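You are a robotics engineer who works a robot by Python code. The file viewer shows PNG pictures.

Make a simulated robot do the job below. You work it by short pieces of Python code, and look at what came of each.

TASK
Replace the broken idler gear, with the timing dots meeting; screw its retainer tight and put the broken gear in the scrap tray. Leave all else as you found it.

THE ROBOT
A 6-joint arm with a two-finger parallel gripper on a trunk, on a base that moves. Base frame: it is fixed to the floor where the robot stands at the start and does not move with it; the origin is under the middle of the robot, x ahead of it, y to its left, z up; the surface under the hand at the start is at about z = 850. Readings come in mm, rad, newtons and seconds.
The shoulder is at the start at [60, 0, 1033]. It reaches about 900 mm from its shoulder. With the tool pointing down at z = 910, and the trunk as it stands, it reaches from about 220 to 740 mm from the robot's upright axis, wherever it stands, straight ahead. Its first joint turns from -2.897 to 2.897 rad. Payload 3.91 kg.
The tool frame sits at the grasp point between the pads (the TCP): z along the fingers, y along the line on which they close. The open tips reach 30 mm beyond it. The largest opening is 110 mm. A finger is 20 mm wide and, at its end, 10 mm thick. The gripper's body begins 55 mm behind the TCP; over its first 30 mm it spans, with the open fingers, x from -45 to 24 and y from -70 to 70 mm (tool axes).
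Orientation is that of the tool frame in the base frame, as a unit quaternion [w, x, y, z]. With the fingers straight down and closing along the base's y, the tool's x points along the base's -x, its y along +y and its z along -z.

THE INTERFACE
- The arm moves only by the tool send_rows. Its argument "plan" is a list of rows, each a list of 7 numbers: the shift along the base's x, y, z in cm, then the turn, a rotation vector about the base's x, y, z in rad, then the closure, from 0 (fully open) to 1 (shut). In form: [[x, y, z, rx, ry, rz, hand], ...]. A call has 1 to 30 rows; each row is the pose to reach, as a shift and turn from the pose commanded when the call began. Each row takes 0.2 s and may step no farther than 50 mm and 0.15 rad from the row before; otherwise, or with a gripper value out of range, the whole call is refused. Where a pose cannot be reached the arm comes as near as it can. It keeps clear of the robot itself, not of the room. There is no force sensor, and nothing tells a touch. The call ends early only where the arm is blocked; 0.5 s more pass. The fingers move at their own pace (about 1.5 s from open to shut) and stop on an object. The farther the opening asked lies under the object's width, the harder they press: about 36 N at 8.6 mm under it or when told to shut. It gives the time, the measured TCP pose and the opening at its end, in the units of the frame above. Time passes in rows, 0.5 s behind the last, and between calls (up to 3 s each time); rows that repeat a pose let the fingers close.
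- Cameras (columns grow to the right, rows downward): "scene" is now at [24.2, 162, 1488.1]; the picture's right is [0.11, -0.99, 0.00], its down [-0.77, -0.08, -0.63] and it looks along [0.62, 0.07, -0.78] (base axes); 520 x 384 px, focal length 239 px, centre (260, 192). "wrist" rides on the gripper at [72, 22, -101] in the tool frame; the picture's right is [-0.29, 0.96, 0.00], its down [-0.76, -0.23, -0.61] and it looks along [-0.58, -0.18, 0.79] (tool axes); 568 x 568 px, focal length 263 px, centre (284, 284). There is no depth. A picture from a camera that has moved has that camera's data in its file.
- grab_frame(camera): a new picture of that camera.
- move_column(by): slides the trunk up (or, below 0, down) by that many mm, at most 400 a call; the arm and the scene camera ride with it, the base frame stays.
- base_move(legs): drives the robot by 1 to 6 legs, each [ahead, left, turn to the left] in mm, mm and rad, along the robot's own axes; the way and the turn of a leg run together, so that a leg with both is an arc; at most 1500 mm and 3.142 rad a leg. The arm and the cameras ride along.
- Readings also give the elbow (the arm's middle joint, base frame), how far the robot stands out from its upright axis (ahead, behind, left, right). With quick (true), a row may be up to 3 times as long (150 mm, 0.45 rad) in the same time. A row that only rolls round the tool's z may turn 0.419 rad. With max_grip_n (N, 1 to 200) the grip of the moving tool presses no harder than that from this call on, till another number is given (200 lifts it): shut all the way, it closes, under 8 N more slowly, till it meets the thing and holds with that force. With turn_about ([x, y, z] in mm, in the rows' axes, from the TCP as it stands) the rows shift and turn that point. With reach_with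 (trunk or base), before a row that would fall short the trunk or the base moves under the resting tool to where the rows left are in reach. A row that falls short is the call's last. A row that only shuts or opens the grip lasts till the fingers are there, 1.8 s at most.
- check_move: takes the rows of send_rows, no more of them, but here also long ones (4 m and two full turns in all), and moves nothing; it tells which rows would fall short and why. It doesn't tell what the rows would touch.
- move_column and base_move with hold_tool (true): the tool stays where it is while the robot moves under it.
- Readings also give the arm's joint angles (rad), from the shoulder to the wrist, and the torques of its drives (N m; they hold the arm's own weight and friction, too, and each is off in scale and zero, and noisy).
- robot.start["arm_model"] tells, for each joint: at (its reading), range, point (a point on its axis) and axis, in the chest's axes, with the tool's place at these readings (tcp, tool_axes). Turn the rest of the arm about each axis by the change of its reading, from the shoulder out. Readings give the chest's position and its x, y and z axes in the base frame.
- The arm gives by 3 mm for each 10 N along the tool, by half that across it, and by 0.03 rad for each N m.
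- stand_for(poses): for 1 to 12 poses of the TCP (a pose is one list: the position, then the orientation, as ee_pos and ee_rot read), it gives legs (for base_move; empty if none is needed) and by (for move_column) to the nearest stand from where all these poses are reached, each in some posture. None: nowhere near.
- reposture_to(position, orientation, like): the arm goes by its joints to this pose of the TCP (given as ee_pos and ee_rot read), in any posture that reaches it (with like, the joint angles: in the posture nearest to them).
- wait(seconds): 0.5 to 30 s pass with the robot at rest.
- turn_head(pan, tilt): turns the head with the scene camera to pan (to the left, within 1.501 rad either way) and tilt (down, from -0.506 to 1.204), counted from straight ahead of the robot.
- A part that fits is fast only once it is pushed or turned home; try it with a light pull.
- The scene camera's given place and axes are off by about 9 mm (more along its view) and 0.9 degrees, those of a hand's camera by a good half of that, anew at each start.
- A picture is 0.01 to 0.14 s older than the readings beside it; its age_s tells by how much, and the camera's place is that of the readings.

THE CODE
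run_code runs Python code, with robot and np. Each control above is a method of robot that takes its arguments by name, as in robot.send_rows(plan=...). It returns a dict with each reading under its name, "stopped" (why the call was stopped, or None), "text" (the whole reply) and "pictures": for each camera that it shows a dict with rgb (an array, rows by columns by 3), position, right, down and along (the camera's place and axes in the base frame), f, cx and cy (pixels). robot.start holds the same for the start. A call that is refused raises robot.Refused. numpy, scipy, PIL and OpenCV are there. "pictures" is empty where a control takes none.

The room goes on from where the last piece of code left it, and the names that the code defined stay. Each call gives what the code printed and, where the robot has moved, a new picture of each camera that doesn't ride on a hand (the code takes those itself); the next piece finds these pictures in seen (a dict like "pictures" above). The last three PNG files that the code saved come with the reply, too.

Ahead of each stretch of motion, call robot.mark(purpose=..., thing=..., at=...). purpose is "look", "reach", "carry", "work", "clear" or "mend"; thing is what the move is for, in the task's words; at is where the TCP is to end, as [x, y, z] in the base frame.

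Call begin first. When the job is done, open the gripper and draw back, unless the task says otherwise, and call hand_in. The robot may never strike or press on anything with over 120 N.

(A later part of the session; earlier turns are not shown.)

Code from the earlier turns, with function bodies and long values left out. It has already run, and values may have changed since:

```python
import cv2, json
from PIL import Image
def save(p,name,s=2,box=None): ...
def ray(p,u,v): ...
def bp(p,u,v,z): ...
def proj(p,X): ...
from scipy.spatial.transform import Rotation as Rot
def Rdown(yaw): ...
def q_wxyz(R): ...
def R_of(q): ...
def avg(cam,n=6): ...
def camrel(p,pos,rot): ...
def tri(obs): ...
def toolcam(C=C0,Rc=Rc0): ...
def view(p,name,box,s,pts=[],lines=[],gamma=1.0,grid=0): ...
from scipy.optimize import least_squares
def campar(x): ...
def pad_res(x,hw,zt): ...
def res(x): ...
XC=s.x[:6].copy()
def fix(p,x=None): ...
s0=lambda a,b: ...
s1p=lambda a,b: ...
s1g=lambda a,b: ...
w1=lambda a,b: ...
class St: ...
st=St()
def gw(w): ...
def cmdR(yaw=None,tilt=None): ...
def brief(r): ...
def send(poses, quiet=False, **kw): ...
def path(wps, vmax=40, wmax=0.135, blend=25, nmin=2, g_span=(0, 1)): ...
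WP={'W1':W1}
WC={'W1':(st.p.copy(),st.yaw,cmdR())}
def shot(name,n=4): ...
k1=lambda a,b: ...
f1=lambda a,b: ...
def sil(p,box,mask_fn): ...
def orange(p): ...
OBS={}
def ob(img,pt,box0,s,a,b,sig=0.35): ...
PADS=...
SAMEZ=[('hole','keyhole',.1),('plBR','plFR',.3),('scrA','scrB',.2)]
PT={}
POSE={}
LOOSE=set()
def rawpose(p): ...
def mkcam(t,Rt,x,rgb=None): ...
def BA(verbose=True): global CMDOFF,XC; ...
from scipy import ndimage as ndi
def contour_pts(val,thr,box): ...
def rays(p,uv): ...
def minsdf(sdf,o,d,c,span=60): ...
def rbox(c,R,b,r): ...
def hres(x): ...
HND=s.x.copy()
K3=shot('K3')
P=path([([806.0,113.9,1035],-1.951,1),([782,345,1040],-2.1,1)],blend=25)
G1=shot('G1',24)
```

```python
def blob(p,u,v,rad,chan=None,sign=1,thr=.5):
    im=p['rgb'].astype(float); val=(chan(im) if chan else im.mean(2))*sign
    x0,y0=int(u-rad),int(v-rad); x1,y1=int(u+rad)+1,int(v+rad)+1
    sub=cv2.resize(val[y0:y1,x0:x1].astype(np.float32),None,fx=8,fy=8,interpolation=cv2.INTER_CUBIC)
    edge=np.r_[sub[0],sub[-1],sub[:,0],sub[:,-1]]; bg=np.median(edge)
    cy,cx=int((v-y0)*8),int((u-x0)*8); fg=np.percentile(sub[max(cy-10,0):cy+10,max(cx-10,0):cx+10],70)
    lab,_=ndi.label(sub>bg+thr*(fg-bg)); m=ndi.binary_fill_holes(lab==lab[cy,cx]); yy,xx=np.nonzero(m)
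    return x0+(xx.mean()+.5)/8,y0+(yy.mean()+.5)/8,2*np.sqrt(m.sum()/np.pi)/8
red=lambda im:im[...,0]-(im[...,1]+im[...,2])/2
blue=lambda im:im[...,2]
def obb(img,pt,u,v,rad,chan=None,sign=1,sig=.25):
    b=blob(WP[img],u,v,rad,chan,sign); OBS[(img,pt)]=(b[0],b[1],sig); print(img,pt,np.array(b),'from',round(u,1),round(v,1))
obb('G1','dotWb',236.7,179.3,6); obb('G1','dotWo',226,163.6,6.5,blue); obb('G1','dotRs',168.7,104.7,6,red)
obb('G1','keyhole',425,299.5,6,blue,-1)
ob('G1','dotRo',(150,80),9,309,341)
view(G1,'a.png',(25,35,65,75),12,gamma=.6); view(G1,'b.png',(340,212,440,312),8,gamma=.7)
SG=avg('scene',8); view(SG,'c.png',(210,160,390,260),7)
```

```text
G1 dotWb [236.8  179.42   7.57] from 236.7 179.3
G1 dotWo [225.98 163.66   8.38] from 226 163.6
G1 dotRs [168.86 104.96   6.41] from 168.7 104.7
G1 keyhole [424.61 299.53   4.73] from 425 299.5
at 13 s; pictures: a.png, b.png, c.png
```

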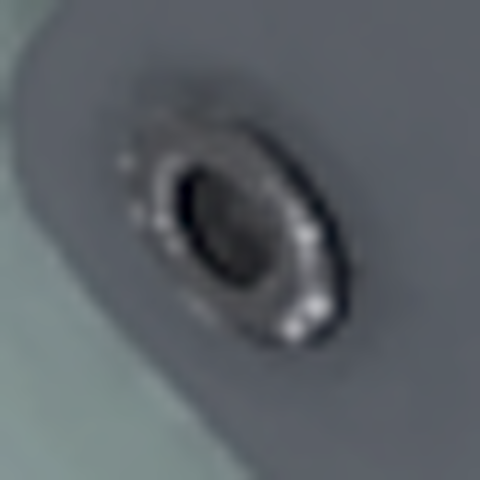

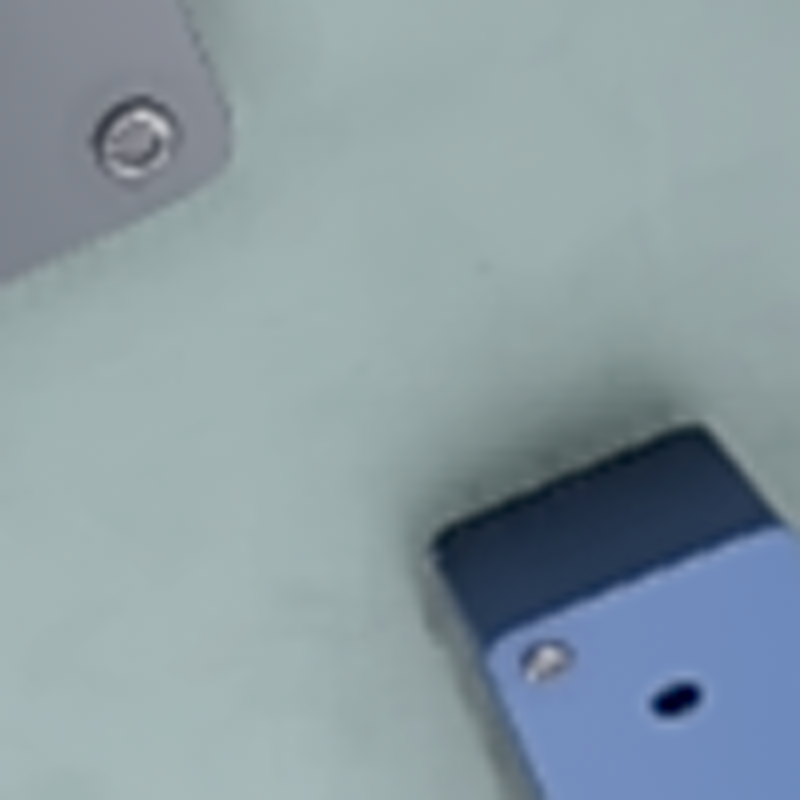

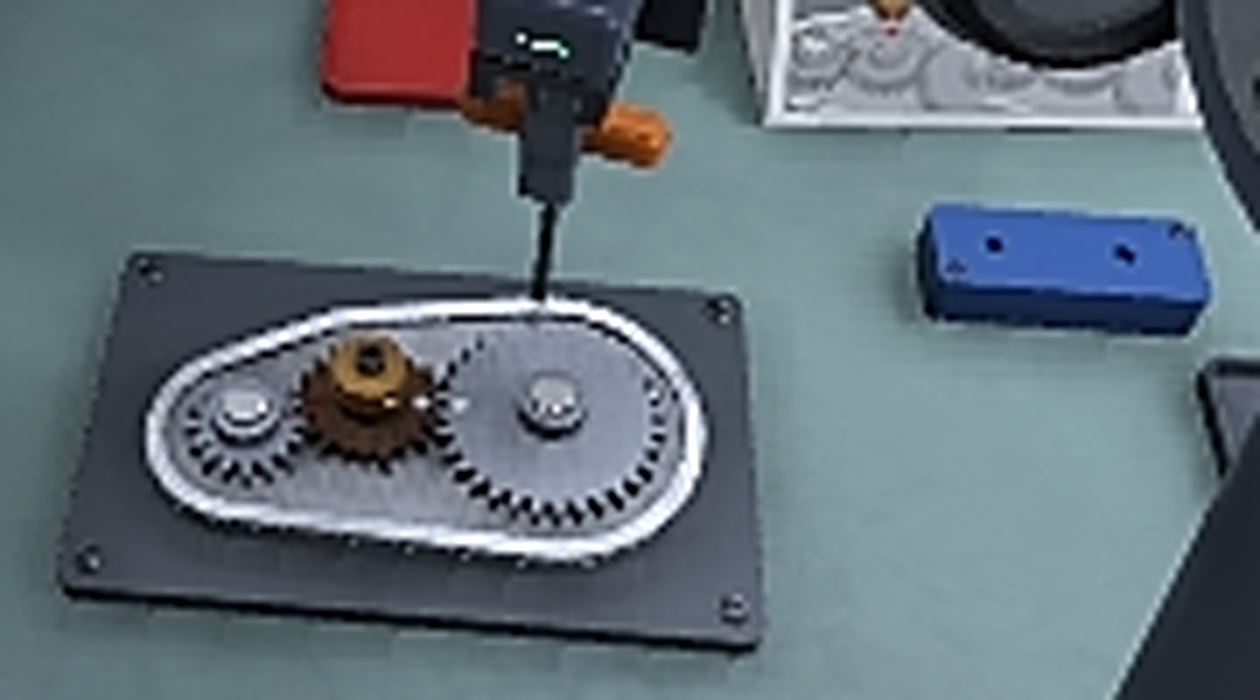

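```python
ob('G1','plFL',(25,35),12,228,228,.5); ob('G1','plBR',(340,212),8,136,141); ob('G1','scrA',(340,212),8,546,661); ob('G1','sock',(182,128),28,490,505,.3)
SAMEZ+=[('plBR','plFL',.3)]
BA()
SOB={'keyhole':(994,245),'hole':(1124,254),'scrA':(956,267),'scrB':(1181,232),'plBR':(720,310),'plFR':(735,606),'plFL':(88,560)}
SOB={k:np.array([210+a/7,160+b/7]) for k,(a,b) in SOB.items()}
def scam(p,x):
    q=dict(p); R=Rot.from_rotvec(x[3:]).as_matrix(); q['position']=p['position']+x[:3]
    for k in('right','down','along'): q[k]=R@p[k]
    return q
s=least_squares(lambda x:np.r_[np.concatenate([(proj(scam(SG,x),PT[k])-v)/.25 for k,v in SOB.items()]),x[:3]/6,x[3:]/.01],np.zeros(6)); print(s.x,s.fun); XS=s.x; SGc=scam(SG,XS)
g1=POSE['G1']
Xs,e=tri([(g1,)+OBS[('G1','sock')][:2],(SGc,210+370/7,160+356/7)]); print('socket',Xs,e)
print('dotWo',tri([(g1,)+OBS[('G1','dotWo')][:2],(SGc,210+421/7,160+402/7)]))
print('tip',tri([(g1,282.2,204.5),(SGc,210+538/7,160+300/7)]))
def rect(p,c,z,half,res,name=None,gamma=1,lines=[],norm=False):
    # top view: right = +x, up = +y
    g=np.arange(-half,half,res)+res/2; X,Y=np.meshgrid(c[0]+g,c[1]-g)
    uv=proj(p,np.stack([X,Y,np.full_like(X,z)],-1))-.5
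    im=cv2.remap(np.asarray(p['rgb']),uv[...,0].astype(np.float32),uv[...,1].astype(np.float32),cv2.INTER_CUBIC)
    o=im.astype(float)
    if norm: lo,hi=norm; o=np.clip((o-lo)/(hi-lo),0,1)*255
    o=np.ascontiguousarray((255*(o/255)**gamma).astype(np.uint8))
    for L in lines:
        L=np.asarray(L); a=np.stack([(L[:,0]-c[0]+half)/res,(half-(L[:,1]-c[1]))/res],-1)
        cv2.polylines(o,[(a*16).round().astype(np.int32)],False,(0,255,0),1,cv2.LINE_AA,4)
    if name: Image.fromarray(o).save(name)
    return o
def circ(c,r,n=60,a0=0): t=a0+np.linspace(0,2*np.pi,n+1); return np.stack([c[0]+r*np.cos(t),c[1]+r*np.sin(t),np.full(n+1,c[2] if len(c)>2 else 0.)],-1)
rect(g1,Xs,Xs[2],8,.02,'a.png',.8,norm=(0,70));
```

```text
cost 24.5 n 73 mount [4.39 4.11 3.6 ] [-1.59  2.5  -3.97] pad [ 9.39 29.88] cmdoff [ 1.03  0.22 -0.01] -0.8
  G1 tcp-cmd [ 1.77  0.62 -0.66] rot [ 1.29 -3.04  3.39] maxres 0.17
  K1 tcp-cmd [ 1.6  -0.55  0.25] rot [-2.93 -2.71 -4.75] maxres 0.33
  K2 tcp-cmd [ 0.67 -0.04  0.57] rot [ 2.25  2.64 -0.26] maxres 0.53
  K3 tcp-cmd [0.6  0.98 0.07] rot [ 2.26  2.88 -3.34] maxres 0.37
  W1 tcp-cmd [ 0.58  0.1  -0.28] rot [-0.33  1.45  0.28] maxres 0.18
  hole [790.58  56.06 877.99]
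  keyhole [807.04 113.76 877.99]
  plBR [805.22 247.38 861.25]
  plFL [728.4  548.99 861.25]
  plFR [657.77 288.95 861.25]
  scrA [796.92 136.98 878.32]
  scrB [798.41  24.94 878.28]
[-7.16  7.01  7.    0.   -0.01  0.  ] [ 0.51 -0.49  0.76 -0.17  0.77  0.26 -1.14 -0.44 -1.03 -0.21 -0.14  1.42  0.12 -0.48 -1.19  1.17  1.17  0.15 -0.61  0.33]
socket [772.95 419.73 913.8 ] [array([-0.5, -0.6]), array([0.2, 0. ])]
dotWo (array([766.84, 397.81, 881.8 ]), [array([-0.6, -0.7]), array([ 0.3, -0. ])])
tip (array([784.4 , 344.5 , 920.12]), [array([-0.4, -0.4]), array([ 0.2, -0. ])])
at 13 s; pictures: a.png
```

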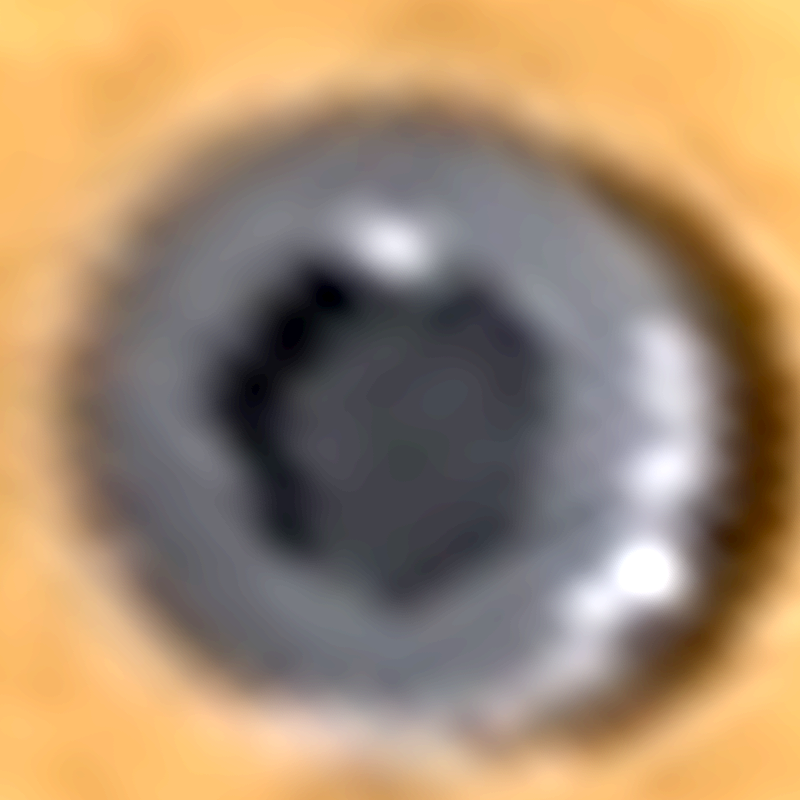

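```python
robot.mark(purpose='carry',thing='hex key to the retainer screw',at=[773,420,1030])
P=path([([777,390,1047],-2.45,1),([771.6,419.6,1042],-2.67,1)],blend=40,vmax=30)
print(send(P,check=True)['text'])
r=send(P); G2=shot('G2',24); save(G2,'a.png',2); view(G2,'b.png',(252,170,312,230),16,gamma=.55)
SG2=scam(avg('scene',8),XS); view(SG2,'c.png',(235,170,295,230),16)
```

```text
every row is in reach
t 14.7 stopped None pos [771.1, 420.3, 1041.8] cmd [ 771.6  419.6 1042. ] yaw -2.67 w 17.4
  q [-0.52, 0.361, 0.0, 1.538, 0.003, 1.241, 2.894] tau [0.86, -13.98, 0.06, -6.57, 0.26, -0.11, 0.02] chest z 1032.7
G2 tcp from cam [ 772.46  419.19 1041.03] - cmd [ 0.86 -0.41 -0.97] rot err mrad [ 2.53 -1.84  3.17]
at 15 s; pictures: scene, a.png, b.png, c.png
```

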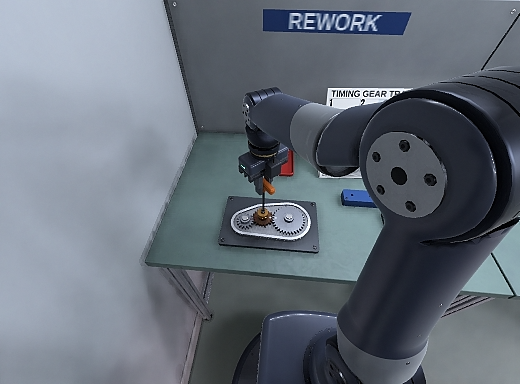

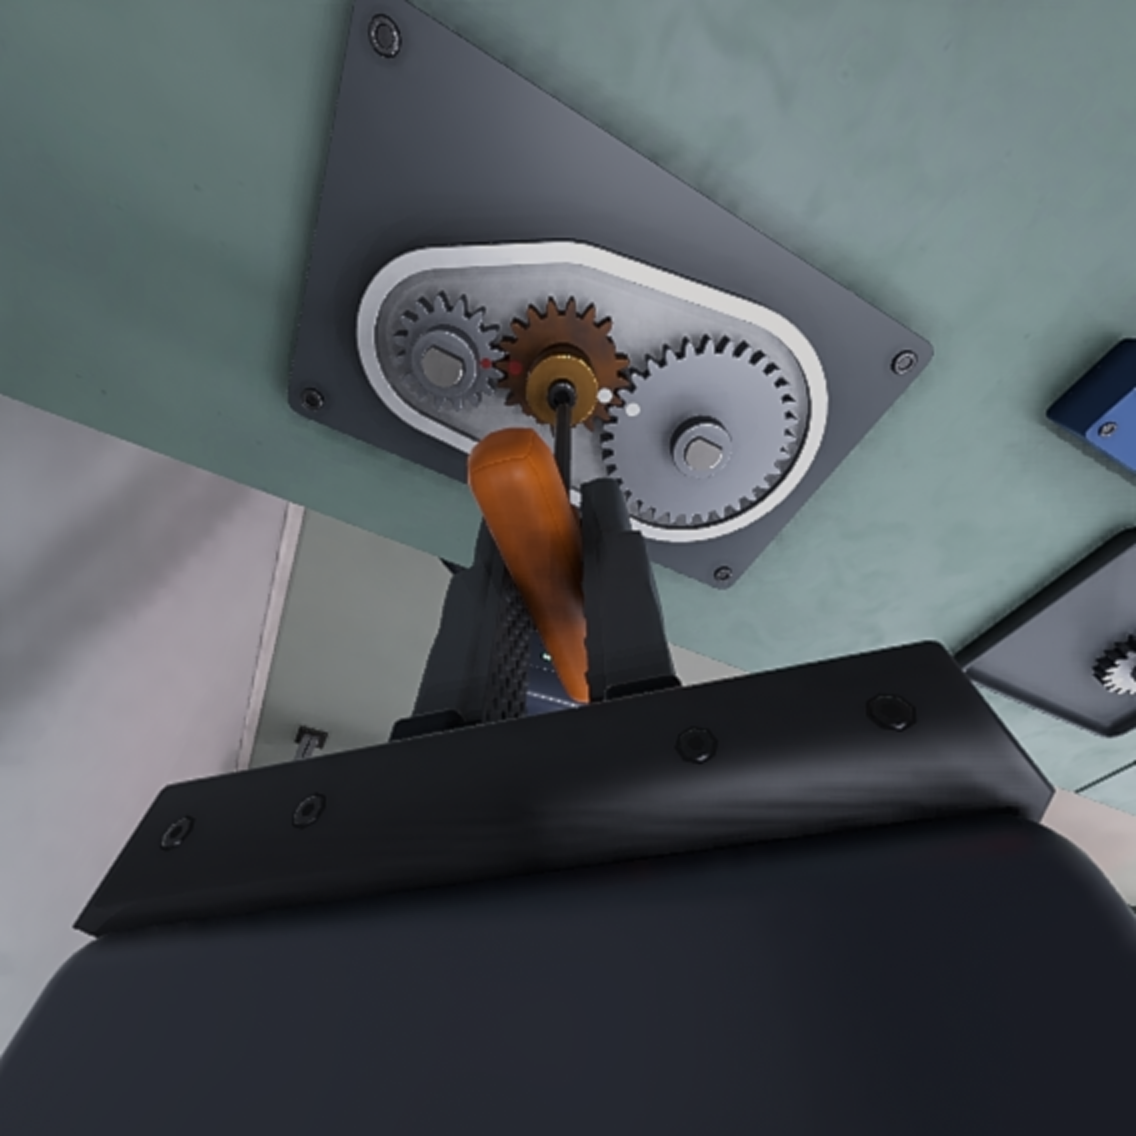

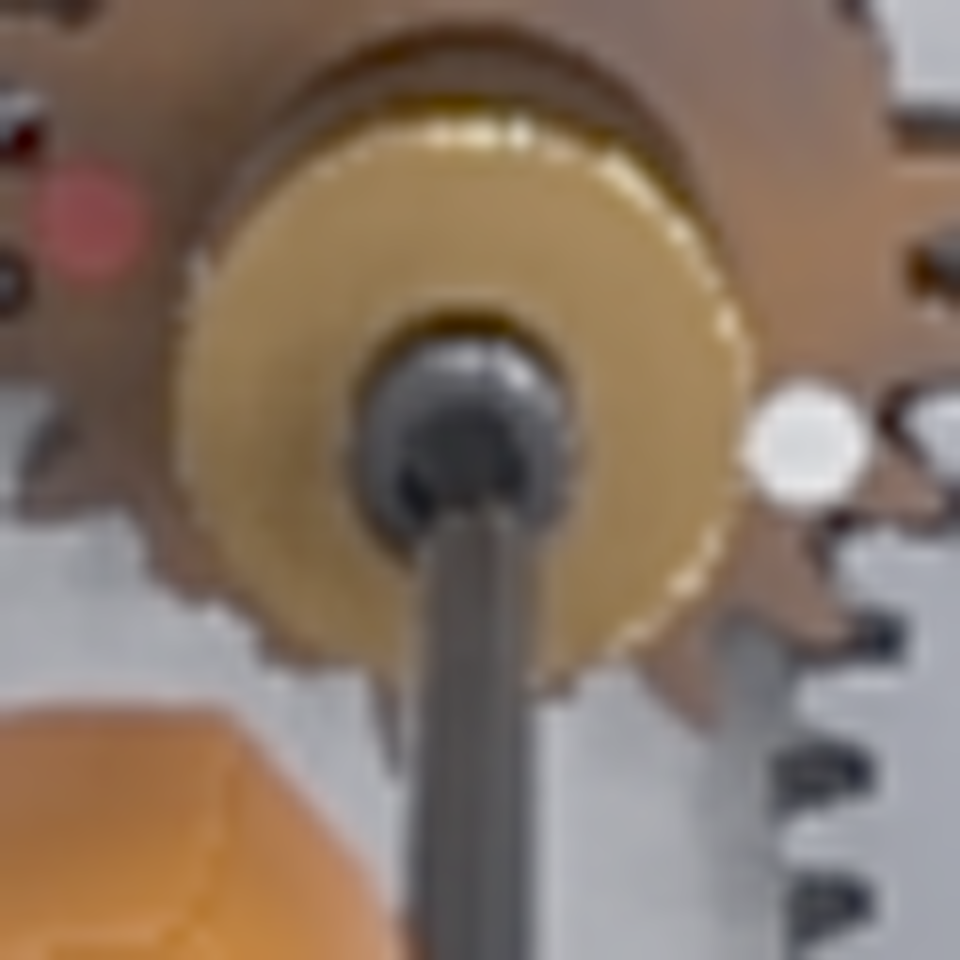

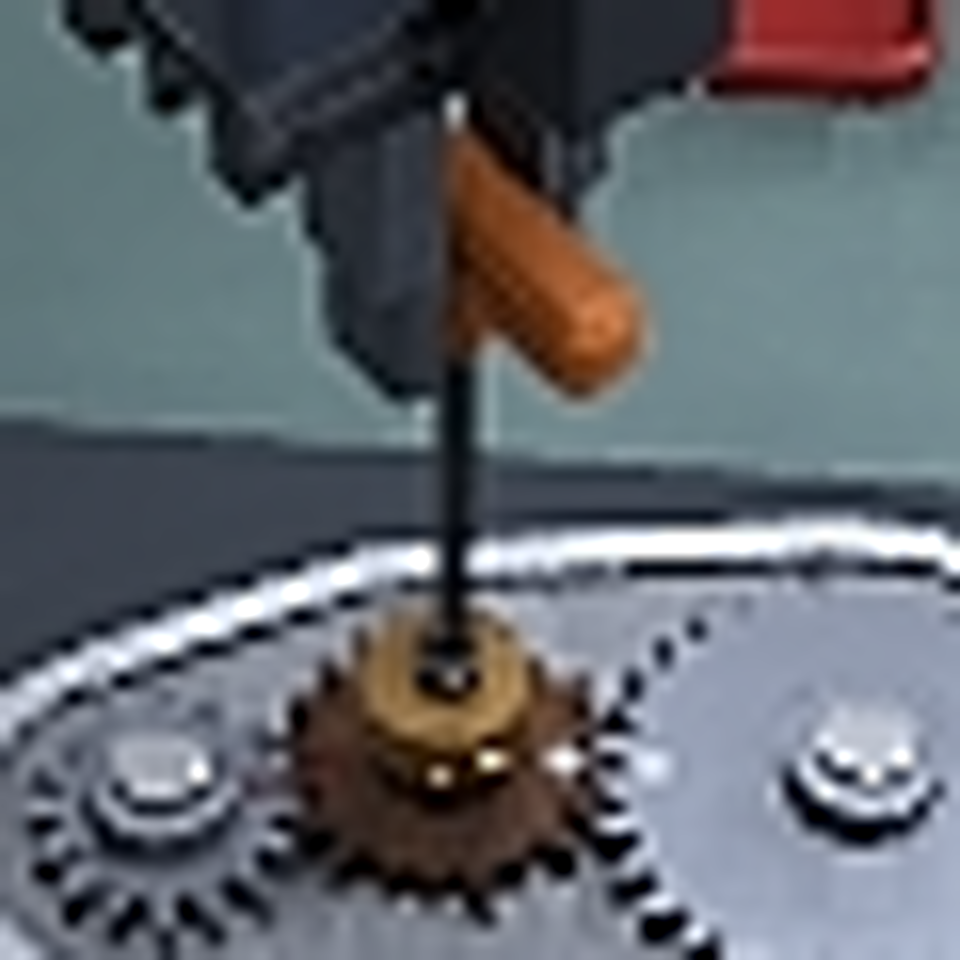

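```python
obb('G2','dotWb',316.5,204.8,6); obb('G2','dotWo',302.4,197.8,6,blue); obb('G2','dotRs',242.6,181.5,5,red); obb('G2','dotRo',257.7,183.9,6,lambda im:im[...,0]-im[...,1]*2+im[...,2])
ob('G2','sock',(252,170),16,463,455,.3)
def tiles(p,L,name,half=12,s=14,gamma=.6):
    ims=[]
    for u,v in L:
        x0,y0=int(u)-half,int(v)-half
        pad=np.pad(p['rgb'],((40,40),(40,40),(0,0)))
        im=(255*(pad[y0+40:y0+40+2*half,x0+40:x0+40+2*half]/255.)**gamma).astype(np.uint8)
        im=np.ascontiguousarray(cv2.resize(im,None,fx=s,fy=s,interpolation=cv2.INTER_CUBIC))
        cv2.drawMarker(im,(int((u-x0)*s),int((v-y0)*s)),(0,255,0),cv2.MARKER_CROSS,11,1); ims.append(im)
    while len(ims)%3: ims.append(np.zeros_like(ims[0]))
    Image.fromarray(np.vstack([np.hstack(ims[i:i+3]) for i in range(0,len(ims),3)])).save(name)
L=[(192.5,17.8),(156.5,199.3),(452.3,181),(361.8,287),(553.7,214.7),OBS[('G2','sock')][:2]]
tiles(G2,L,'a.png')
```

```text
G2 dotWb [316.46 204.9    6.8 ] from 316.5 204.8
G2 dotWo [302.43 197.9    7.38] from 302.4 197.8
G2 dotRs [243.12 181.79   5.06] from 242.6 181.5
G2 dotRo [257.49 183.94   6.97] from 257.7 183.9
at 15 s; pictures: a.png
```

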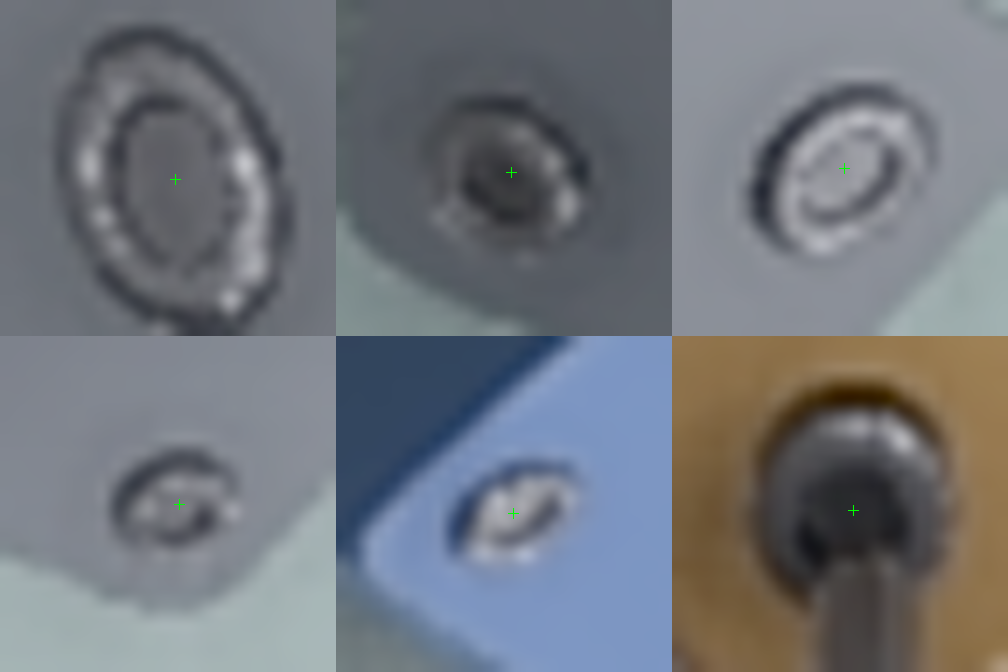

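```python
OBS[('G2','plBL')]=(192.4,18.0,.5); OBS[('G2','plFL')]=(156.3,199.8,.4); OBS[('G2','plBR')]=(452.3,181.2,.4); OBS[('G2','plFR')]=(361.7,287.2,.4); OBS[('G2','scrA')]=(553.7,214.7,.4)
SAMEZ+=[('plBR','plBL',.3),('dotWb','dotWo',.15),('dotWb','dotRs',.15),('dotWb','dotRo',.15)]
BA()
SOB['sock']=np.array([210+370/7,160+356/7]); SOB['plBL']=np.array([210+148/7,160+270/7]); SOB['dotWo']=np.array([210+421/7,160+402/7]); SOB['dotWb']=np.array([210+459/7,160+404/7])
s=least_squares(lambda x:np.r_[np.concatenate([(proj(scam(SG,x),PT[k])-v)/.25 for k,v in SOB.items()]),x[:3]/6,x[3:]/.01],np.zeros(6)); print(s.x,s.fun); XS=s.x; SGc=scam(SG,XS)
g1=POSE['G1']; g2=POSE['G2']; T=campar(XC)
X,e=tri([(g1,282.2,204.5),(SGc,210+538/7,160+300/7)]); print('tip in tool',g1['Rt'].T@(X-g1['tcp']),e)
# shaft edges
def edges(p,rows,u0,u1):
    im=p['rgb'].astype(float).mean(2); out=[]
    for v in rows:
        row=im[v,u0:u1]; k=np.argmin(ndi.uniform_filter1d(row,5)); fg=row[k-1:k+2].mean()
        gl=row[:2].mean(); gr=row[-2:].mean()
        a=k
        while row[a]<(fg+gl)/2: a-=1
        ul=a+(row[a]-(fg+gl)/2)/(row[a]-row[a+1])
        b=k
        while row[b]<(fg+gr)/2: b+=1
        ur=b-(row[b]-(fg+gr)/2)/(row[b]-row[b-1])
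        out.append((v+.5,u0+ul+.5,u0+ur+.5))
    return np.array(out)
E=edges(WP['G1'],range(205,228,2),275,290); print(np.c_[E,E[:,1:].mean(1),E[:,2]-E[:,1]])
for z in (60,80,100,116,119,122): print(z,proj(T,[0,0,z]))
print('socket in tool',g2['Rt'].T@(PT['sock']-g2['tcp']))
for v in (204.2,225):
    for z in (117,119,121):
        pass
print([bp(T,282.2,204.5,z) for z in (115,117,119,121)])
a=rect(g1,PT['sock'],PT['sock'][2],8,.03,None,.8,norm=(0,70)); b=rect(g2,PT['sock'],PT['sock'][2],8,.03,None,.8,norm=(0,70)); Image.fromarray(np.hstack([a,b])).save('a.png')
```

```text
cost 30.6 n 95 mount [4.47 4.09 3.67] [-1.51  1.87 -4.28] pad [ 9.39 29.87] cmdoff [ 1.    0.12 -0.16] -0.2
  G1 tcp-cmd [ 1.8   0.48 -1.33] rot [ 0.11 -3.15  2.66] maxres 0.43
  G2 tcp-cmd [ 0.97 -0.07 -0.  ] rot [ 1.86 -1.24  3.84] maxres 0.36
  K1 tcp-cmd [ 1.56 -0.58  0.15] rot [-2.85 -2.63 -4.57] maxres 0.35
  K2 tcp-cmd [ 0.67 -0.08  0.56] rot [ 2.58  2.9  -0.44] maxres 0.57
  K3 tcp-cmd [0.56 0.93 0.02] rot [ 2.33  2.91 -3.34] maxres 0.37
  W1 tcp-cmd [ 0.53  0.02 -0.39] rot [-0.57  1.64  0.64] maxres 0.21
  dotRo [771.17 442.62 878.25]
  dotRs [770.57 456.4  878.25]
  dotWb [761.46 381.14 878.25]
  dotWo [765.84 396.73 878.24]
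  hole [790.52  56.   877.98]
  keyhole [806.97 113.7  877.98]
  plBL [877.49 506.37 860.96]
  plBR [805.1  247.36 860.96]
  plFL [729.07 547.96 860.98]
  plFR [657.31 289.05 860.9 ]
  scrA [796.82 136.9  878.3 ]
  scrB [798.38  24.87 878.26]
  sock [771.31 419.36 907.61]
[-13.67   8.53  -2.23  -0.    -0.02   0.  ] [ 0.38 -1.04  0.82 -0.62  0.66 -0.41 -1.11 -0.75 -1.65 -0.72 -0.45  0.78 -1.21 -3.36  0.16  4.05  0.33 -1.76  1.2   1.56  0.77  2.09 -2.28  1.42
 -0.37 -0.34 -1.8   0.37]
tip in tool [ -1.68   0.66 121.  ] [array([-0.3, -0.4]), array([ 0.2, -0. ])]
[[205.5  278.7  285.75 282.23   7.05]
 [207.5  278.31 285.73 282.02   7.42]
 [209.5  278.19 285.53 281.86   7.33]
 [211.5  278.15 285.52 281.83   7.37]
 [213.5  278.13 285.49 281.81   7.37]
 [215.5  277.86 285.48 281.67   7.62]
 [217.5  277.7  285.47 281.58   7.77]
 [219.5  277.47 285.45 281.46   7.98]
 [221.5  277.34 285.44 281.39   8.09]
 [223.5  277.24 285.45 281.35   8.21]
 [225.5  277.38 285.46 281.42   8.07]
 [227.5  277.69 285.46 281.57   7.76]]
60 [279.62 235.9 ]
80 [279.97 223.05]
100 [280.26 212.2 ]
116 [280.46 204.65]
119 [280.49 203.33]
122 [280.53 202.04]
socket in tool [ -1.46  -0.27 134.39]
[array([  0.07,   1.53, 115.  ]), array([ -0.65,   1.31, 117.  ]), array([ -1.37,   1.08, 119.  ]), array([ -2.08,   0.85, 121.  ])]
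at 15 s; pictures: a.png
```

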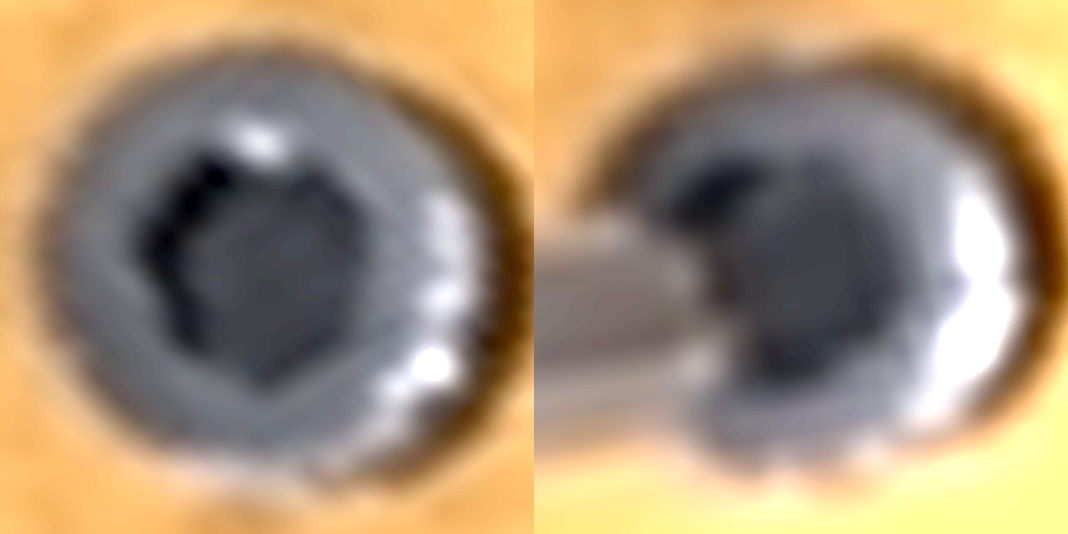

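```python
def BA(verbose=True,show=None):
    global XC,XS,SGc,CMDOFF
    imgs=sorted({i for i,_ in OBS}); cnt={}
    for i,p in OBS: cnt[p]=cnt.get(p,0)+1
    for p in SOB: cnt[p]=cnt.get(p,0)+1
    zt={a for s in SAMEZ for a in s[:2]}
    pts=sorted(p for p in cnt if cnt[p]>1 or p in zt)
    raw={i:rawpose(WP[i]) for i in imgs}; X0=[]
    for p in pts:
        o=[(fix(WP[i]),)+OBS[(i,p)][:2] for i in imgs if (i,p) in OBS]
        if p in SOB: o.append((SGc,)+tuple(SOB[p]))
        X0.append(PT[p] if p in PT else (tri(o)[0] if len(o)>1 else bp(*o[0],865)))
    x0=np.r_[XC,9.43,29.9,np.zeros(4),XS,np.zeros(6*len(imgs)),np.ravel(X0)]
    byimg={i:[(pts.index(p),)+OBS[(i,p)] for p in pts if (i,p) in OBS] for i in imgs}
    byimg={i:np.array(v).reshape(-1,4) for i,v in byimg.items()}
    Rcm={i:WC[i][2].as_matrix() for i in imgs}
    so=np.array([(pts.index(p),)+tuple(v) for p,v in SOB.items() if p in pts])
    rod=lambda v:cv2.Rodrigues(np.asarray(v,float))[0]
    def unpack(x):
        cams={}; T=campar(x[:6])
        for k,i in enumerate(imgs):
            d=x[18+6*k:24+6*k]; t=raw[i][0]+d[:3]; Rt=rod(d[3:])@raw[i][1]
            cams[i]=dict(position=t+Rt@T['position'],right=Rt@T['right'],down=Rt@T['down'],along=Rt@T['along'],f=263.2,cx=284.,cy=284.,tcp=t,Rt=Rt,rgb=WP[i]['rgb'])
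        return T,cams,x[18+6*len(imgs):].reshape(-1,3)
    def res(x):
        T,cams,P=unpack(x); out=[x[:3]/3.5,x[3:6]/.006,[(x[6]-9.5),(x[7]-30)/.7],x[8:11]/2,[x[11]/.004],x[12:15]/6,x[15:18]/.01]
        for _,L in PADS:
            for (sx,y),c,e in L:
                a=proj(T,[sx*x[6],y,x[7]]); out.append((a-c)/.4)
                if e is not None:
                    b=proj(T,[sx*x[6],y,x[7]-40]); d=(b-a)/np.linalg.norm(b-a); w=np.array(e)-a; out.append([(d[0]*w[1]-d[1]*w[0])/.4])
        for k,i in enumerate(imgs):
            d=x[18+6*k:24+6*k]; out+=[d[:3]/.7,d[3:]/.002]
            if i not in LOOSE:
                M=cams[i]['Rt']@Rcm[i].T; rv=np.array([M[2,1]-M[1,2],M[0,2]-M[2,0],M[1,0]-M[0,1]])/2
                out+=[(cams[i]['tcp']-WC[i][0]-x[8:11])/.6,(rv-[0,0,x[11]])/[.003,.003,.004]]
            o=byimg[i]; out.append((proj(cams[i],P[o[:,0].astype(int)])-o[:,1:3])/o[:,3:4])
        for a,b,s in SAMEZ:
            if a in pts and b in pts: out.append([(P[pts.index(a)][2]-P[pts.index(b)][2])/s])
        for a,b,s in SAMEXY:
            if a in pts and b in pts: out.append((P[pts.index(a)][:2]-P[pts.index(b)][:2])/s)
        out.append((proj(scam(SG,x[12:18]),P[so[:,0].astype(int)])-so[:,1:])/.28)
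        return np.concatenate([np.ravel(o) for o in out])
    s=least_squares(res,x0,x_scale='jac',max_nfev=12); T,cams,Pa=unpack(s.x); P=dict(zip(pts,Pa)); XC=s.x[:6].copy(); XS=s.x[12:18].copy(); SGc=scam(SG,XS); PT.update(P); POSE.update(cams); CMDOFF=s.x[8:11].copy()
    sd=np.sqrt(np.diag(np.linalg.inv(s.jac.T@s.jac)))[18+6*len(imgs):].reshape(-1,3)
    if verbose:
        print('cost',round(s.cost,1),'n',len(s.fun)-len(s.x),'mount',s.x[:3],s.x[3:6]*1000,'cmdoff',s.x[8:11],round(s.x[11]*1000,1),'scene',XS[:3],XS[3:]*1000)
        for i in imgs:
            if show is None or i in show: print(' ',i,'tcp-cmd',cams[i]['tcp']-WC[i][0],'rot',(Rot.from_matrix(cams[i]['Rt'])*WC[i][2].inv()).as_rotvec()*1000,'maxres',np.round(max([np.abs(proj(cams[i],P[p])-OBS[(i,p)][:2]).max() for p in P if (i,p) in OBS]+[0]),2))
        for k,p in enumerate(pts):
            if show is None or p in show: print(' ',p,P[p],'sd',sd[k],'scene res',(proj(SGc,P[p])-SOB[p]) if p in SOB else '')
SAMEXY=[]
BA()
g1=POSE['G1']; g2=POSE['G2']; T=campar(XC)
X,e=tri([(g1,282.2,204.5),(SGc,210+538/7,160+300/7)]); print('tip in tool',g1['Rt'].T@(X-g1['tcp']),e)
print('socket in tool',g2['Rt'].T@(PT['sock']-g2['tcp']))
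print([bp(T,282.2,204.5,z) for z in (113,115,117,119,121)])
k3=POSE['K3']; print('keyhole in tool at grasp',k3['Rt'].T@(PT['keyhole']-k3['tcp']))
c3=contour_pts(orange(WP['G1']),25,(225,205,300,360)); c3=c3[(c3[:,1]<250)|((c3[:,0]<275)&(c3[:,1]<330)&(c3[:,1]>262))]
def hres2(x):
    R=Rot.from_euler('yz',x[3:5]).as_matrix(); f=rbox(x[:3],R,HND[4:7],HND[7]); return np.r_[minsdf(f,*rays(T,c3),x[:3]),(x[2]-2.4)/1]
s=least_squares(hres2,[0,0,2.4,0,0],loss='soft_l1',f_scale=.3); print(s.x,s.x[3:]*1000,np.std(s.fun))
```

```text
cost 39.5 n 117 mount [4.48 4.09 3.71] [-1.65  1.83 -4.15] cmdoff [ 1.01  0.1  -0.17] -0.3 scene [-6.22  6.52  3.78] [ 0.92 -7.76  1.84]
  G1 tcp-cmd [ 1.85  0.72 -1.32] rot [-0.27 -3.26  2.87] maxres 0.54
  G2 tcp-cmd [ 0.94 -0.43  0.02] rot [ 2.38 -1.46  4.01] maxres 0.58
  K1 tcp-cmd [ 1.59 -0.62  0.17] rot [-2.24 -2.52 -4.87] maxres 0.33
  K2 tcp-cmd [ 0.68 -0.02  0.47] rot [ 2.53  2.76 -0.47] maxres 0.6
  K3 tcp-cmd [0.57 0.97 0.04] rot [ 2.27  3.05 -3.75] maxres 0.32
  W1 tcp-cmd [ 0.55  0.01 -0.42] rot [-0.04  1.52  0.35] maxres 0.22
  dotRo [772.33 442.15 881.98] sd [0.59 0.52 1.25] scene res 
  dotRs [771.74 455.72 881.98] sd [0.6  0.54 1.25] scene res 
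  dotWb [762.78 381.56 881.98] sd [0.56 0.46 1.24] scene res [0.03 0.06]
  dotWo [767.08 396.94 881.97] sd [0.56 0.46 1.24] scene res [ 0.2  -0.05]
  hole [790.58  56.07 877.87] sd [0.45 0.49 1.01] scene res [ 0.19 -0.08]
  keyhole [807.02 113.71 877.87] sd [0.43 0.48 1.01] scene res [ 0.09 -0.14]
  plBL [877.46 506.11 861.19] sd [0.67 0.73 0.98] scene res [ 0.14 -0.07]
  plBR [805.21 247.31 861.22] sd [0.42 0.45 0.93] scene res [-0.4  -0.02]
  plFL [729.2  547.8  861.21] sd [0.74 0.78 0.97] scene res [-0.11 -0.16]
  plFR [657.98 288.84 861.32] sd [0.66 0.58 0.95] scene res [-0.1   0.45]
  scrA [796.9  136.95 878.36] sd [0.39 0.4  0.94] scene res [0.15 0.03]
  scrB [798.31  24.9  878.3 ] sd [0.46 0.53 0.95] scene res [-0.23 -0.17]
  sock [773.19 419.13 913.07] sd [0.6  0.45 1.38] scene res [0.01 0.12]
tip in tool [ -1.29   1.09 118.97] [array([-0., -0.]), array([ 0., -0.])]
socket in tool [  0.25   0.52 128.95]
[array([  0.8 ,   1.78, 113.  ]), array([  0.08,   1.56, 115.  ]), array([ -0.64,   1.33, 117.  ]), array([ -1.35,   1.1 , 119.  ]), array([ -2.07,   0.88, 121.  ])]
keyhole in tool at grasp [-1.    1.19 91.67]
[ 1.47 -0.07  2.32  0.15  0.04] [153.52  43.34] 0.15455557397398906
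at 15 s; pictures: none, as the robot has not moved
```

```python
TIP=np.array([-1.2,1.1,118.7])
d=PT['sock']-(g2['tcp']+g2['Rt']@TIP); print(d)
robot.mark(purpose='work',thing='hex key into the retainer screw',at=[774,420,1026])
p1=st.p+d+[0,0,0.5]
r=send([(st.p+d*[1,1,.6],st.yaw,1),(p1,st.yaw,1)]); G3=shot('G3',16)
view(G3,'b.png',(252,175,312,235),16,gamma=.55,pts=[(282.2,204.5)])
SG3=scam(avg('scene',8),XS); view(SG3,'c.png',(235,170,295,230),16)
```

```text
[  1.04   1.21 -10.24]
t 15.5 stopped None pos [772.6, 421.7, 1033.0] cmd [ 772.64  420.81 1032.26] yaw -2.67 w 17.4
  q [-0.522, 0.375, 0.0, 1.55, 0.003, 1.213, 2.897] tau [0.6, -13.96, 0.12, -5.92, 0.25, 0.25, 0.05] chest z 1032.7
G3 tcp from cam [ 773.78  420.19 1033.53] - cmd [ 1.14 -0.62  1.27] rot err mrad [ 2.1  -3.26  1.31]
at 16 s; pictures: scene, b.png, c.png
```

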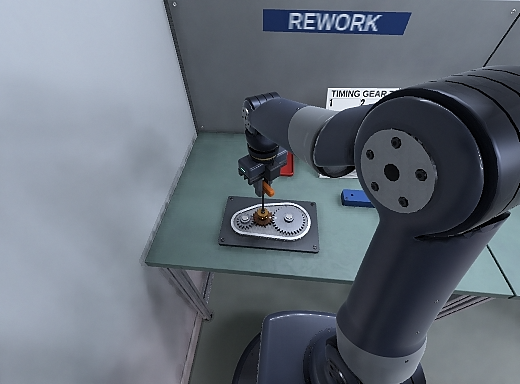

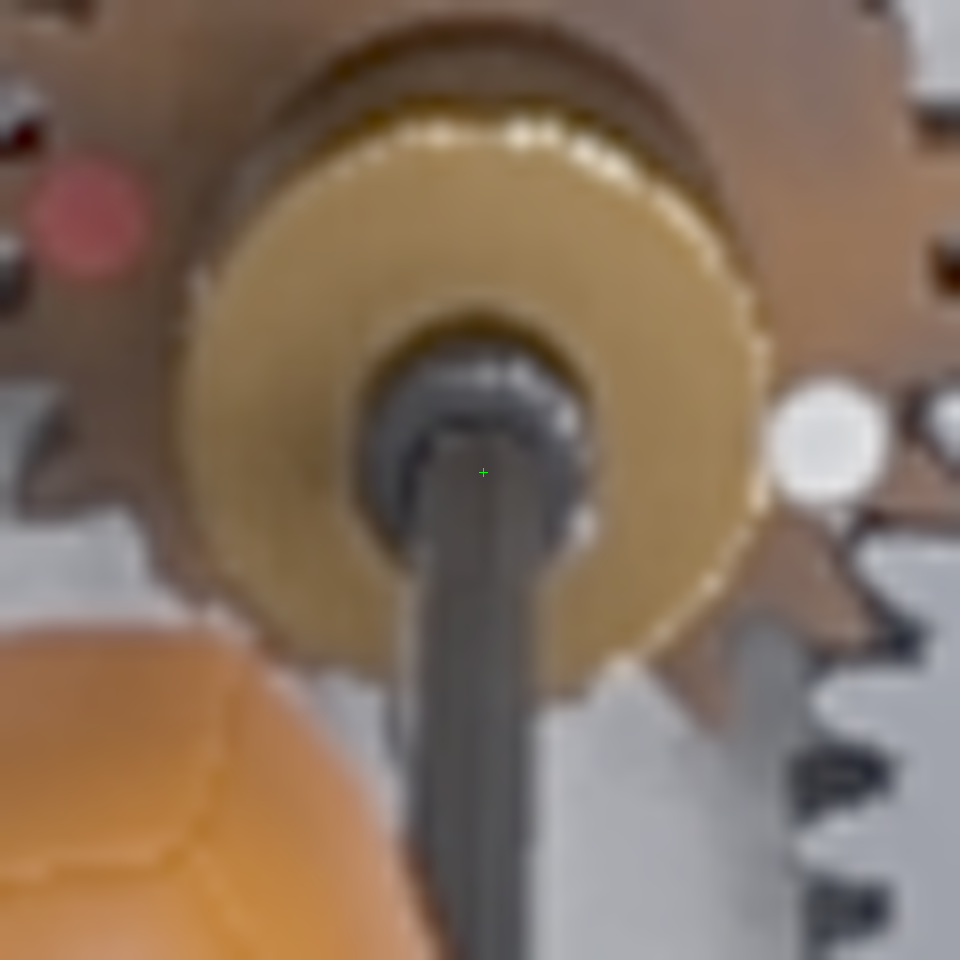

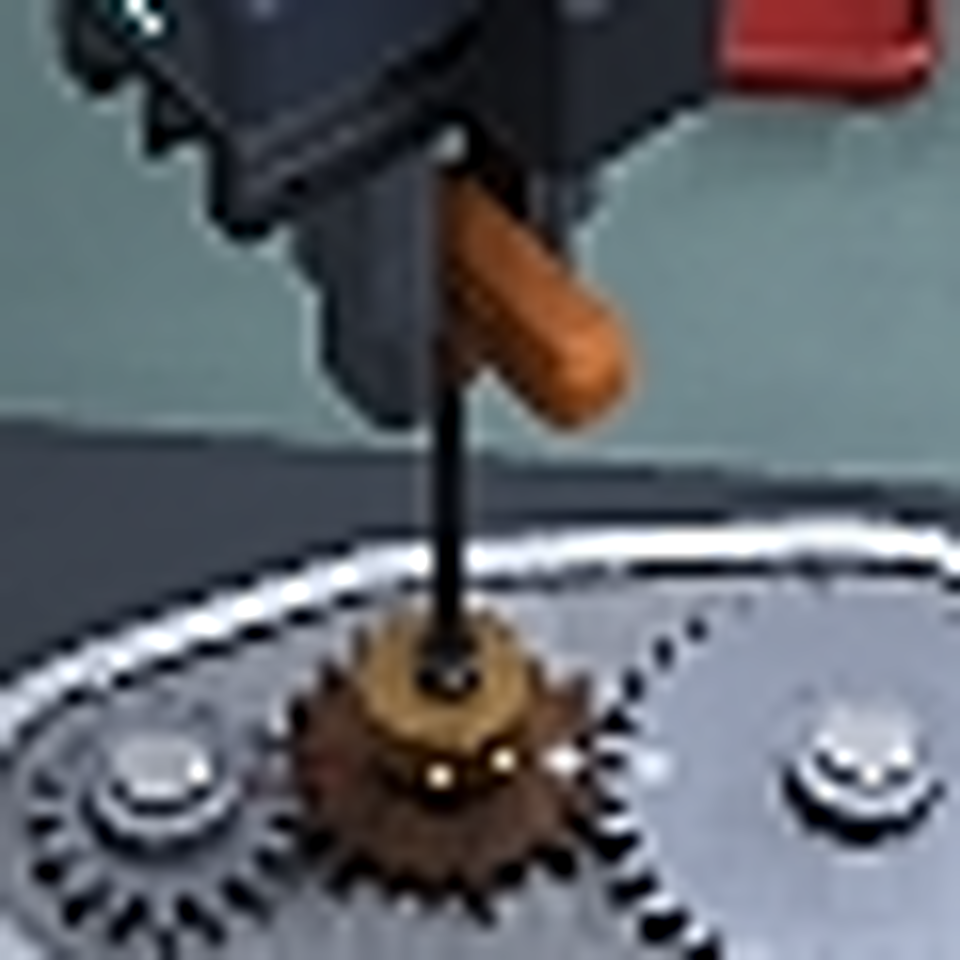

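```python
def dots(q,names=('dotWb','dotWo','dotRs')):
    out={}
    for k in names:
        u,v=proj(q,PT[k])
        try:
            ch={'dotWb':None,'dotWo':blue,'dotRs':red,'dotRo':red}.get(k)
            b=blob(q,u,v,6,ch); b=blob(q,b[0],b[1],6,ch); out[k]=np.array(b)
        except Exception as e: pass
    return out
print('G2',dots(G2)); print('G3',dots(G3))
p0=st.p.copy()
r=send([(p0+[0,.3,-2],st.yaw,1),(p0+[0,.3,-4.2],st.yaw,1),(p0+[0,.3,-6],st.yaw,1)]); G4=shot('G4',16); print('G4',dots(G4))
view(G4,'b.png',(252,175,312,235),16,gamma=.55,pts=[(282.2,204.5)])
```

```text
G2 {'dotWb': array([316.46, 204.9 ,   6.8 ]), 'dotWo': array([302.43, 197.9 ,   7.38]), 'dotRs': array([243.12, 181.79,   5.05])}
G3 {'dotWb': array([317.96, 209.94,   6.83]), 'dotWo': array([303.62, 202.79,   7.51]), 'dotRs': array([242.73, 186.45,   5.08])}
t 16.4 stopped None pos [772.4, 422.2, 1032.6] cmd [ 772.64  421.11 1026.26] yaw -2.67 w 17.4
  q [-0.525, 0.377, 0.0, 1.552, -0.002, 1.208, 2.902] tau [-0.35, -7.26, -0.03, -2.55, 0.32, 0.17, 0.13] chest z 1032.9
G4 tcp from cam [ 773.46  420.98 1032.26] - cmd [ 0.82 -0.13  6.  ] rot err mrad [ 0.04 -5.99  1.35]
G4 {'dotWb': array([318.03, 210.55,   6.97]), 'dotWo': array([303.67, 203.42,   7.48]), 'dotRs': array([242.65, 187.11,   5.19])}
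at 16 s; pictures: scene, b.png
```

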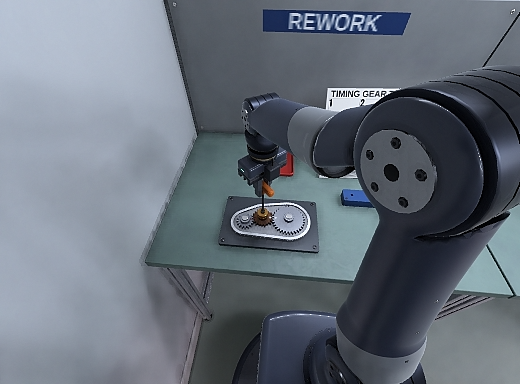

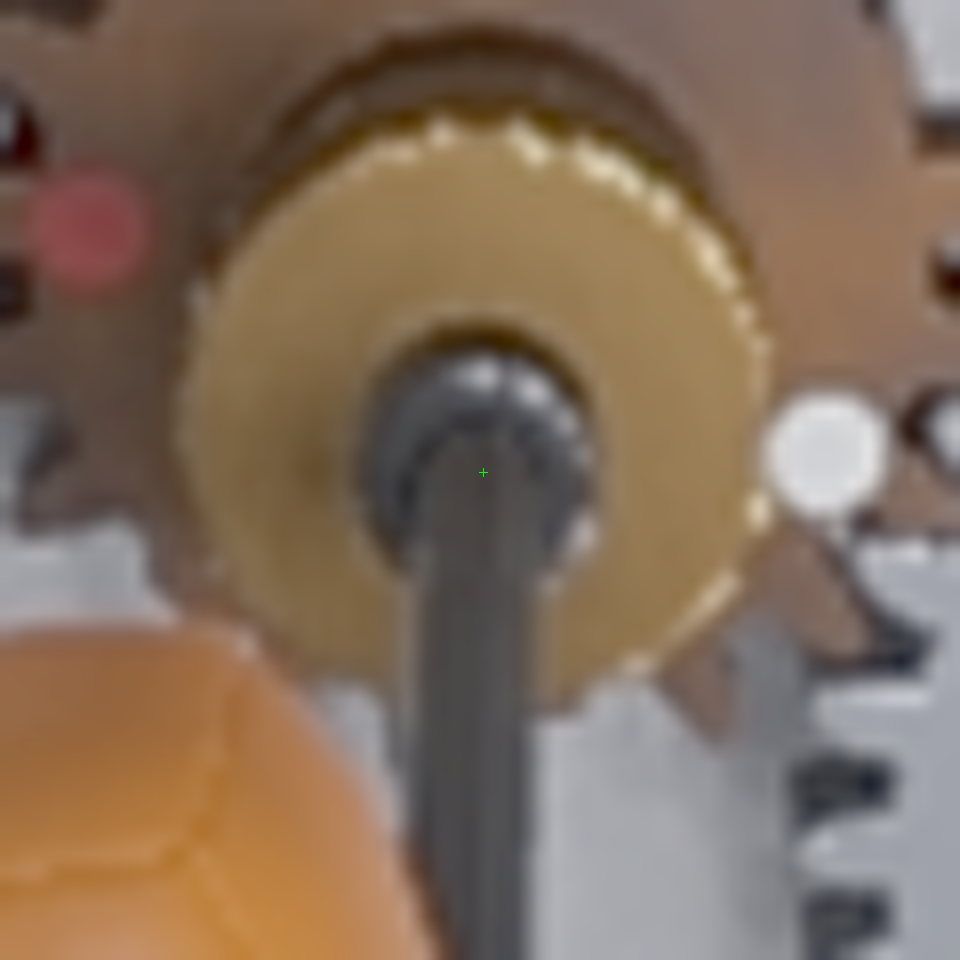

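```python
def tipw(): return st.p+cmdR().apply(TIP)
def at_tip(tw,yaw,g=1.0): return (np.asarray(tw)-Rdown(yaw).apply(TIP),float(yaw),g)
TW=tipw(); print(TW)
y0=st.yaw
r=send([at_tip(TW+[0,0,1],y0+a) for a in (0.07,0.15,0.23,0.31,0.39)]); G5=shot('G5',12)
view(G5,'b.png',(252,175,312,235),16,gamma=.55,pts=[(282.2,204.5)])
```

```text
[772.07 419.58 907.56]
t 17.7 stopped None pos [771.4, 421.2, 1028.9] cmd [ 772.02  421.21 1027.26] yaw -2.28 w 17.4
  q [-0.525, 0.379, 0.0, 1.56, 0.0, 1.197, 2.517] tau [0.44, -11.9, 0.31, -4.62, 0.26, 0.11, 0.02] chest z 1032.6
G5 tcp from cam [ 773.17  421.74 1027.64] - cmd [1.15 0.54 0.38] rot err mrad [ 0.59 -6.98 -3.89]
at 18 s; pictures: scene, b.png
```

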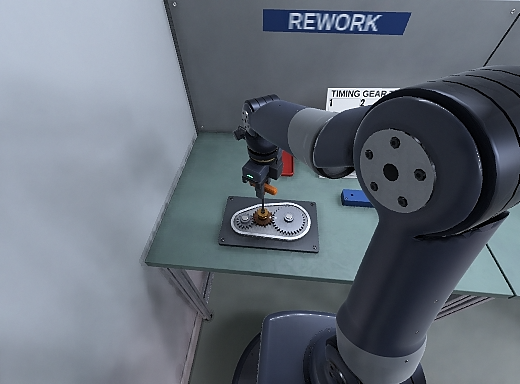

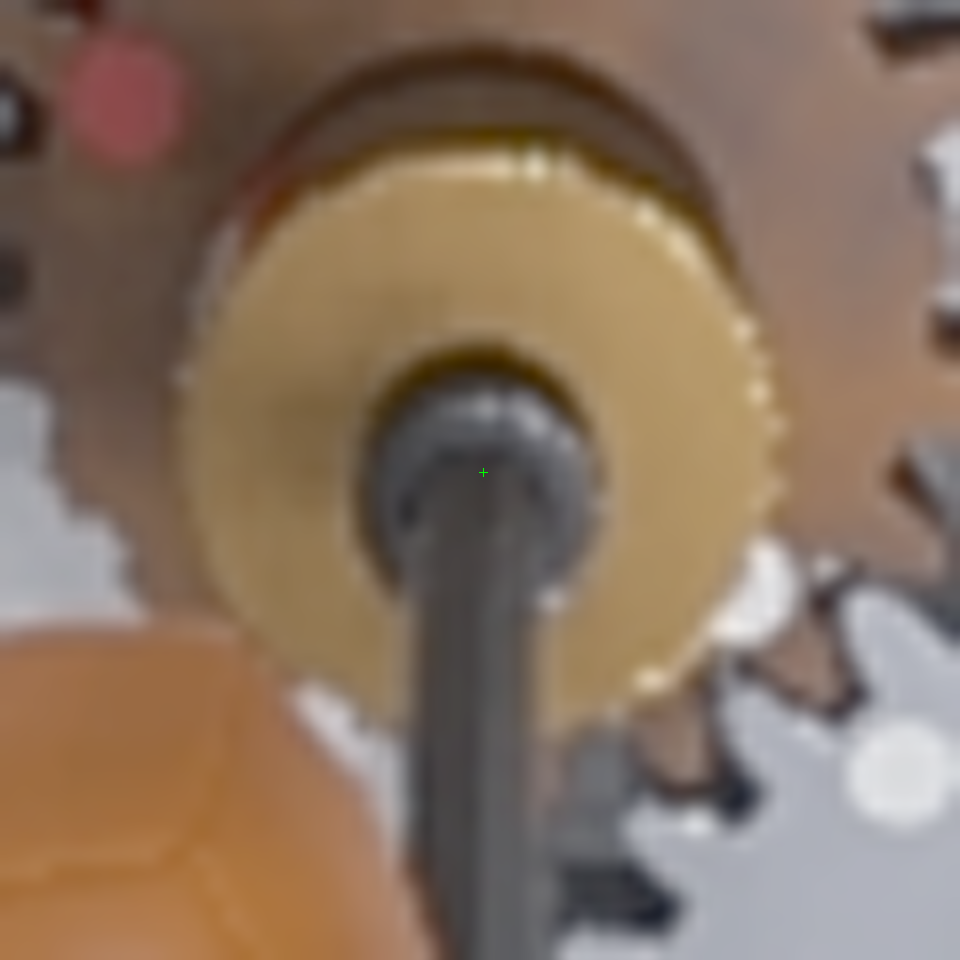

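```python
robot.mark(purpose='work',thing='unscrew the retainer screw',at=[773,420,1029])
TW=tipw(); y0=st.yaw
ys=list(y0+np.array([.12,.26,.40,.54,.8]))
while ys[-1]<3.1-.36: ys.append(ys[-1]+.36)
ys.append(3.12)
P=[at_tip(TW+[0,0,1.2*(y-y0)/5.4],y) for y in ys]; print(len(P),np.round(ys,2))
try:
    r=send(P)
except robot.Refused as e: print('refused',e)
```

```text
18 [-2.16 -2.02 -1.88 -1.74 -1.48 -1.12 -0.76 -0.4  -0.04  0.32  0.68  1.04  1.4   1.76  2.12  2.48  2.84  3.12]
t 21.8 stopped None pos [773.6, 421.1, 1028.2] cmd [ 773.3   420.65 1028.46] yaw 3.12 w 17.4
  q [-0.524, 0.38, 0.0, 1.553, -0.002, 1.203, -2.889] tau [0.37, -12.73, 0.17, -5.25, -0.02, 0.56, 0.11] chest z 1032.7
at 22 s; pictures: scene
```

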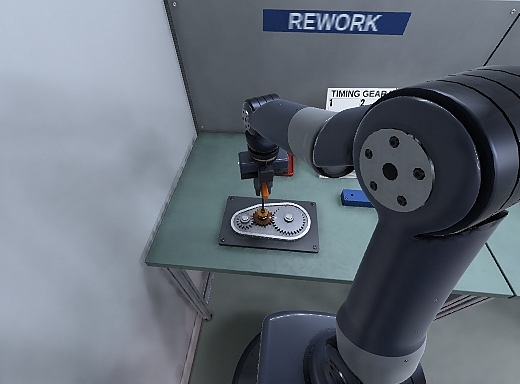

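```python
G6=shot('G6',16); save(G6,'a.png',2)
def crop(p,box,s,gamma=.55):
    im=np.asarray(p['rgb'])[box[1]:box[3],box[0]:box[2]]; im=(255*(im/255.)**gamma).astype(np.uint8); return cv2.resize(im,None,fx=s,fy=s,interpolation=cv2.INTER_CUBIC)
def side(ps,box,s,name,gamma=.55): Image.fromarray(np.hstack([crop(p,box,s,gamma) for p in ps])).save(name)
side([G5,G6],(257,178,307,238),12,'b.png')
SG6=avg('scene',8); side([SG3,SG6],(248,195,278,230),20,'c.png',.8)
```

```text
G6 tcp from cam [ 773.73  420.53 1029.46] - cmd [ 0.44 -0.13  1.  ] rot err mrad [-0.37 -6.06 -1.79]
at 22 s; pictures: a.png, b.png, c.png
```

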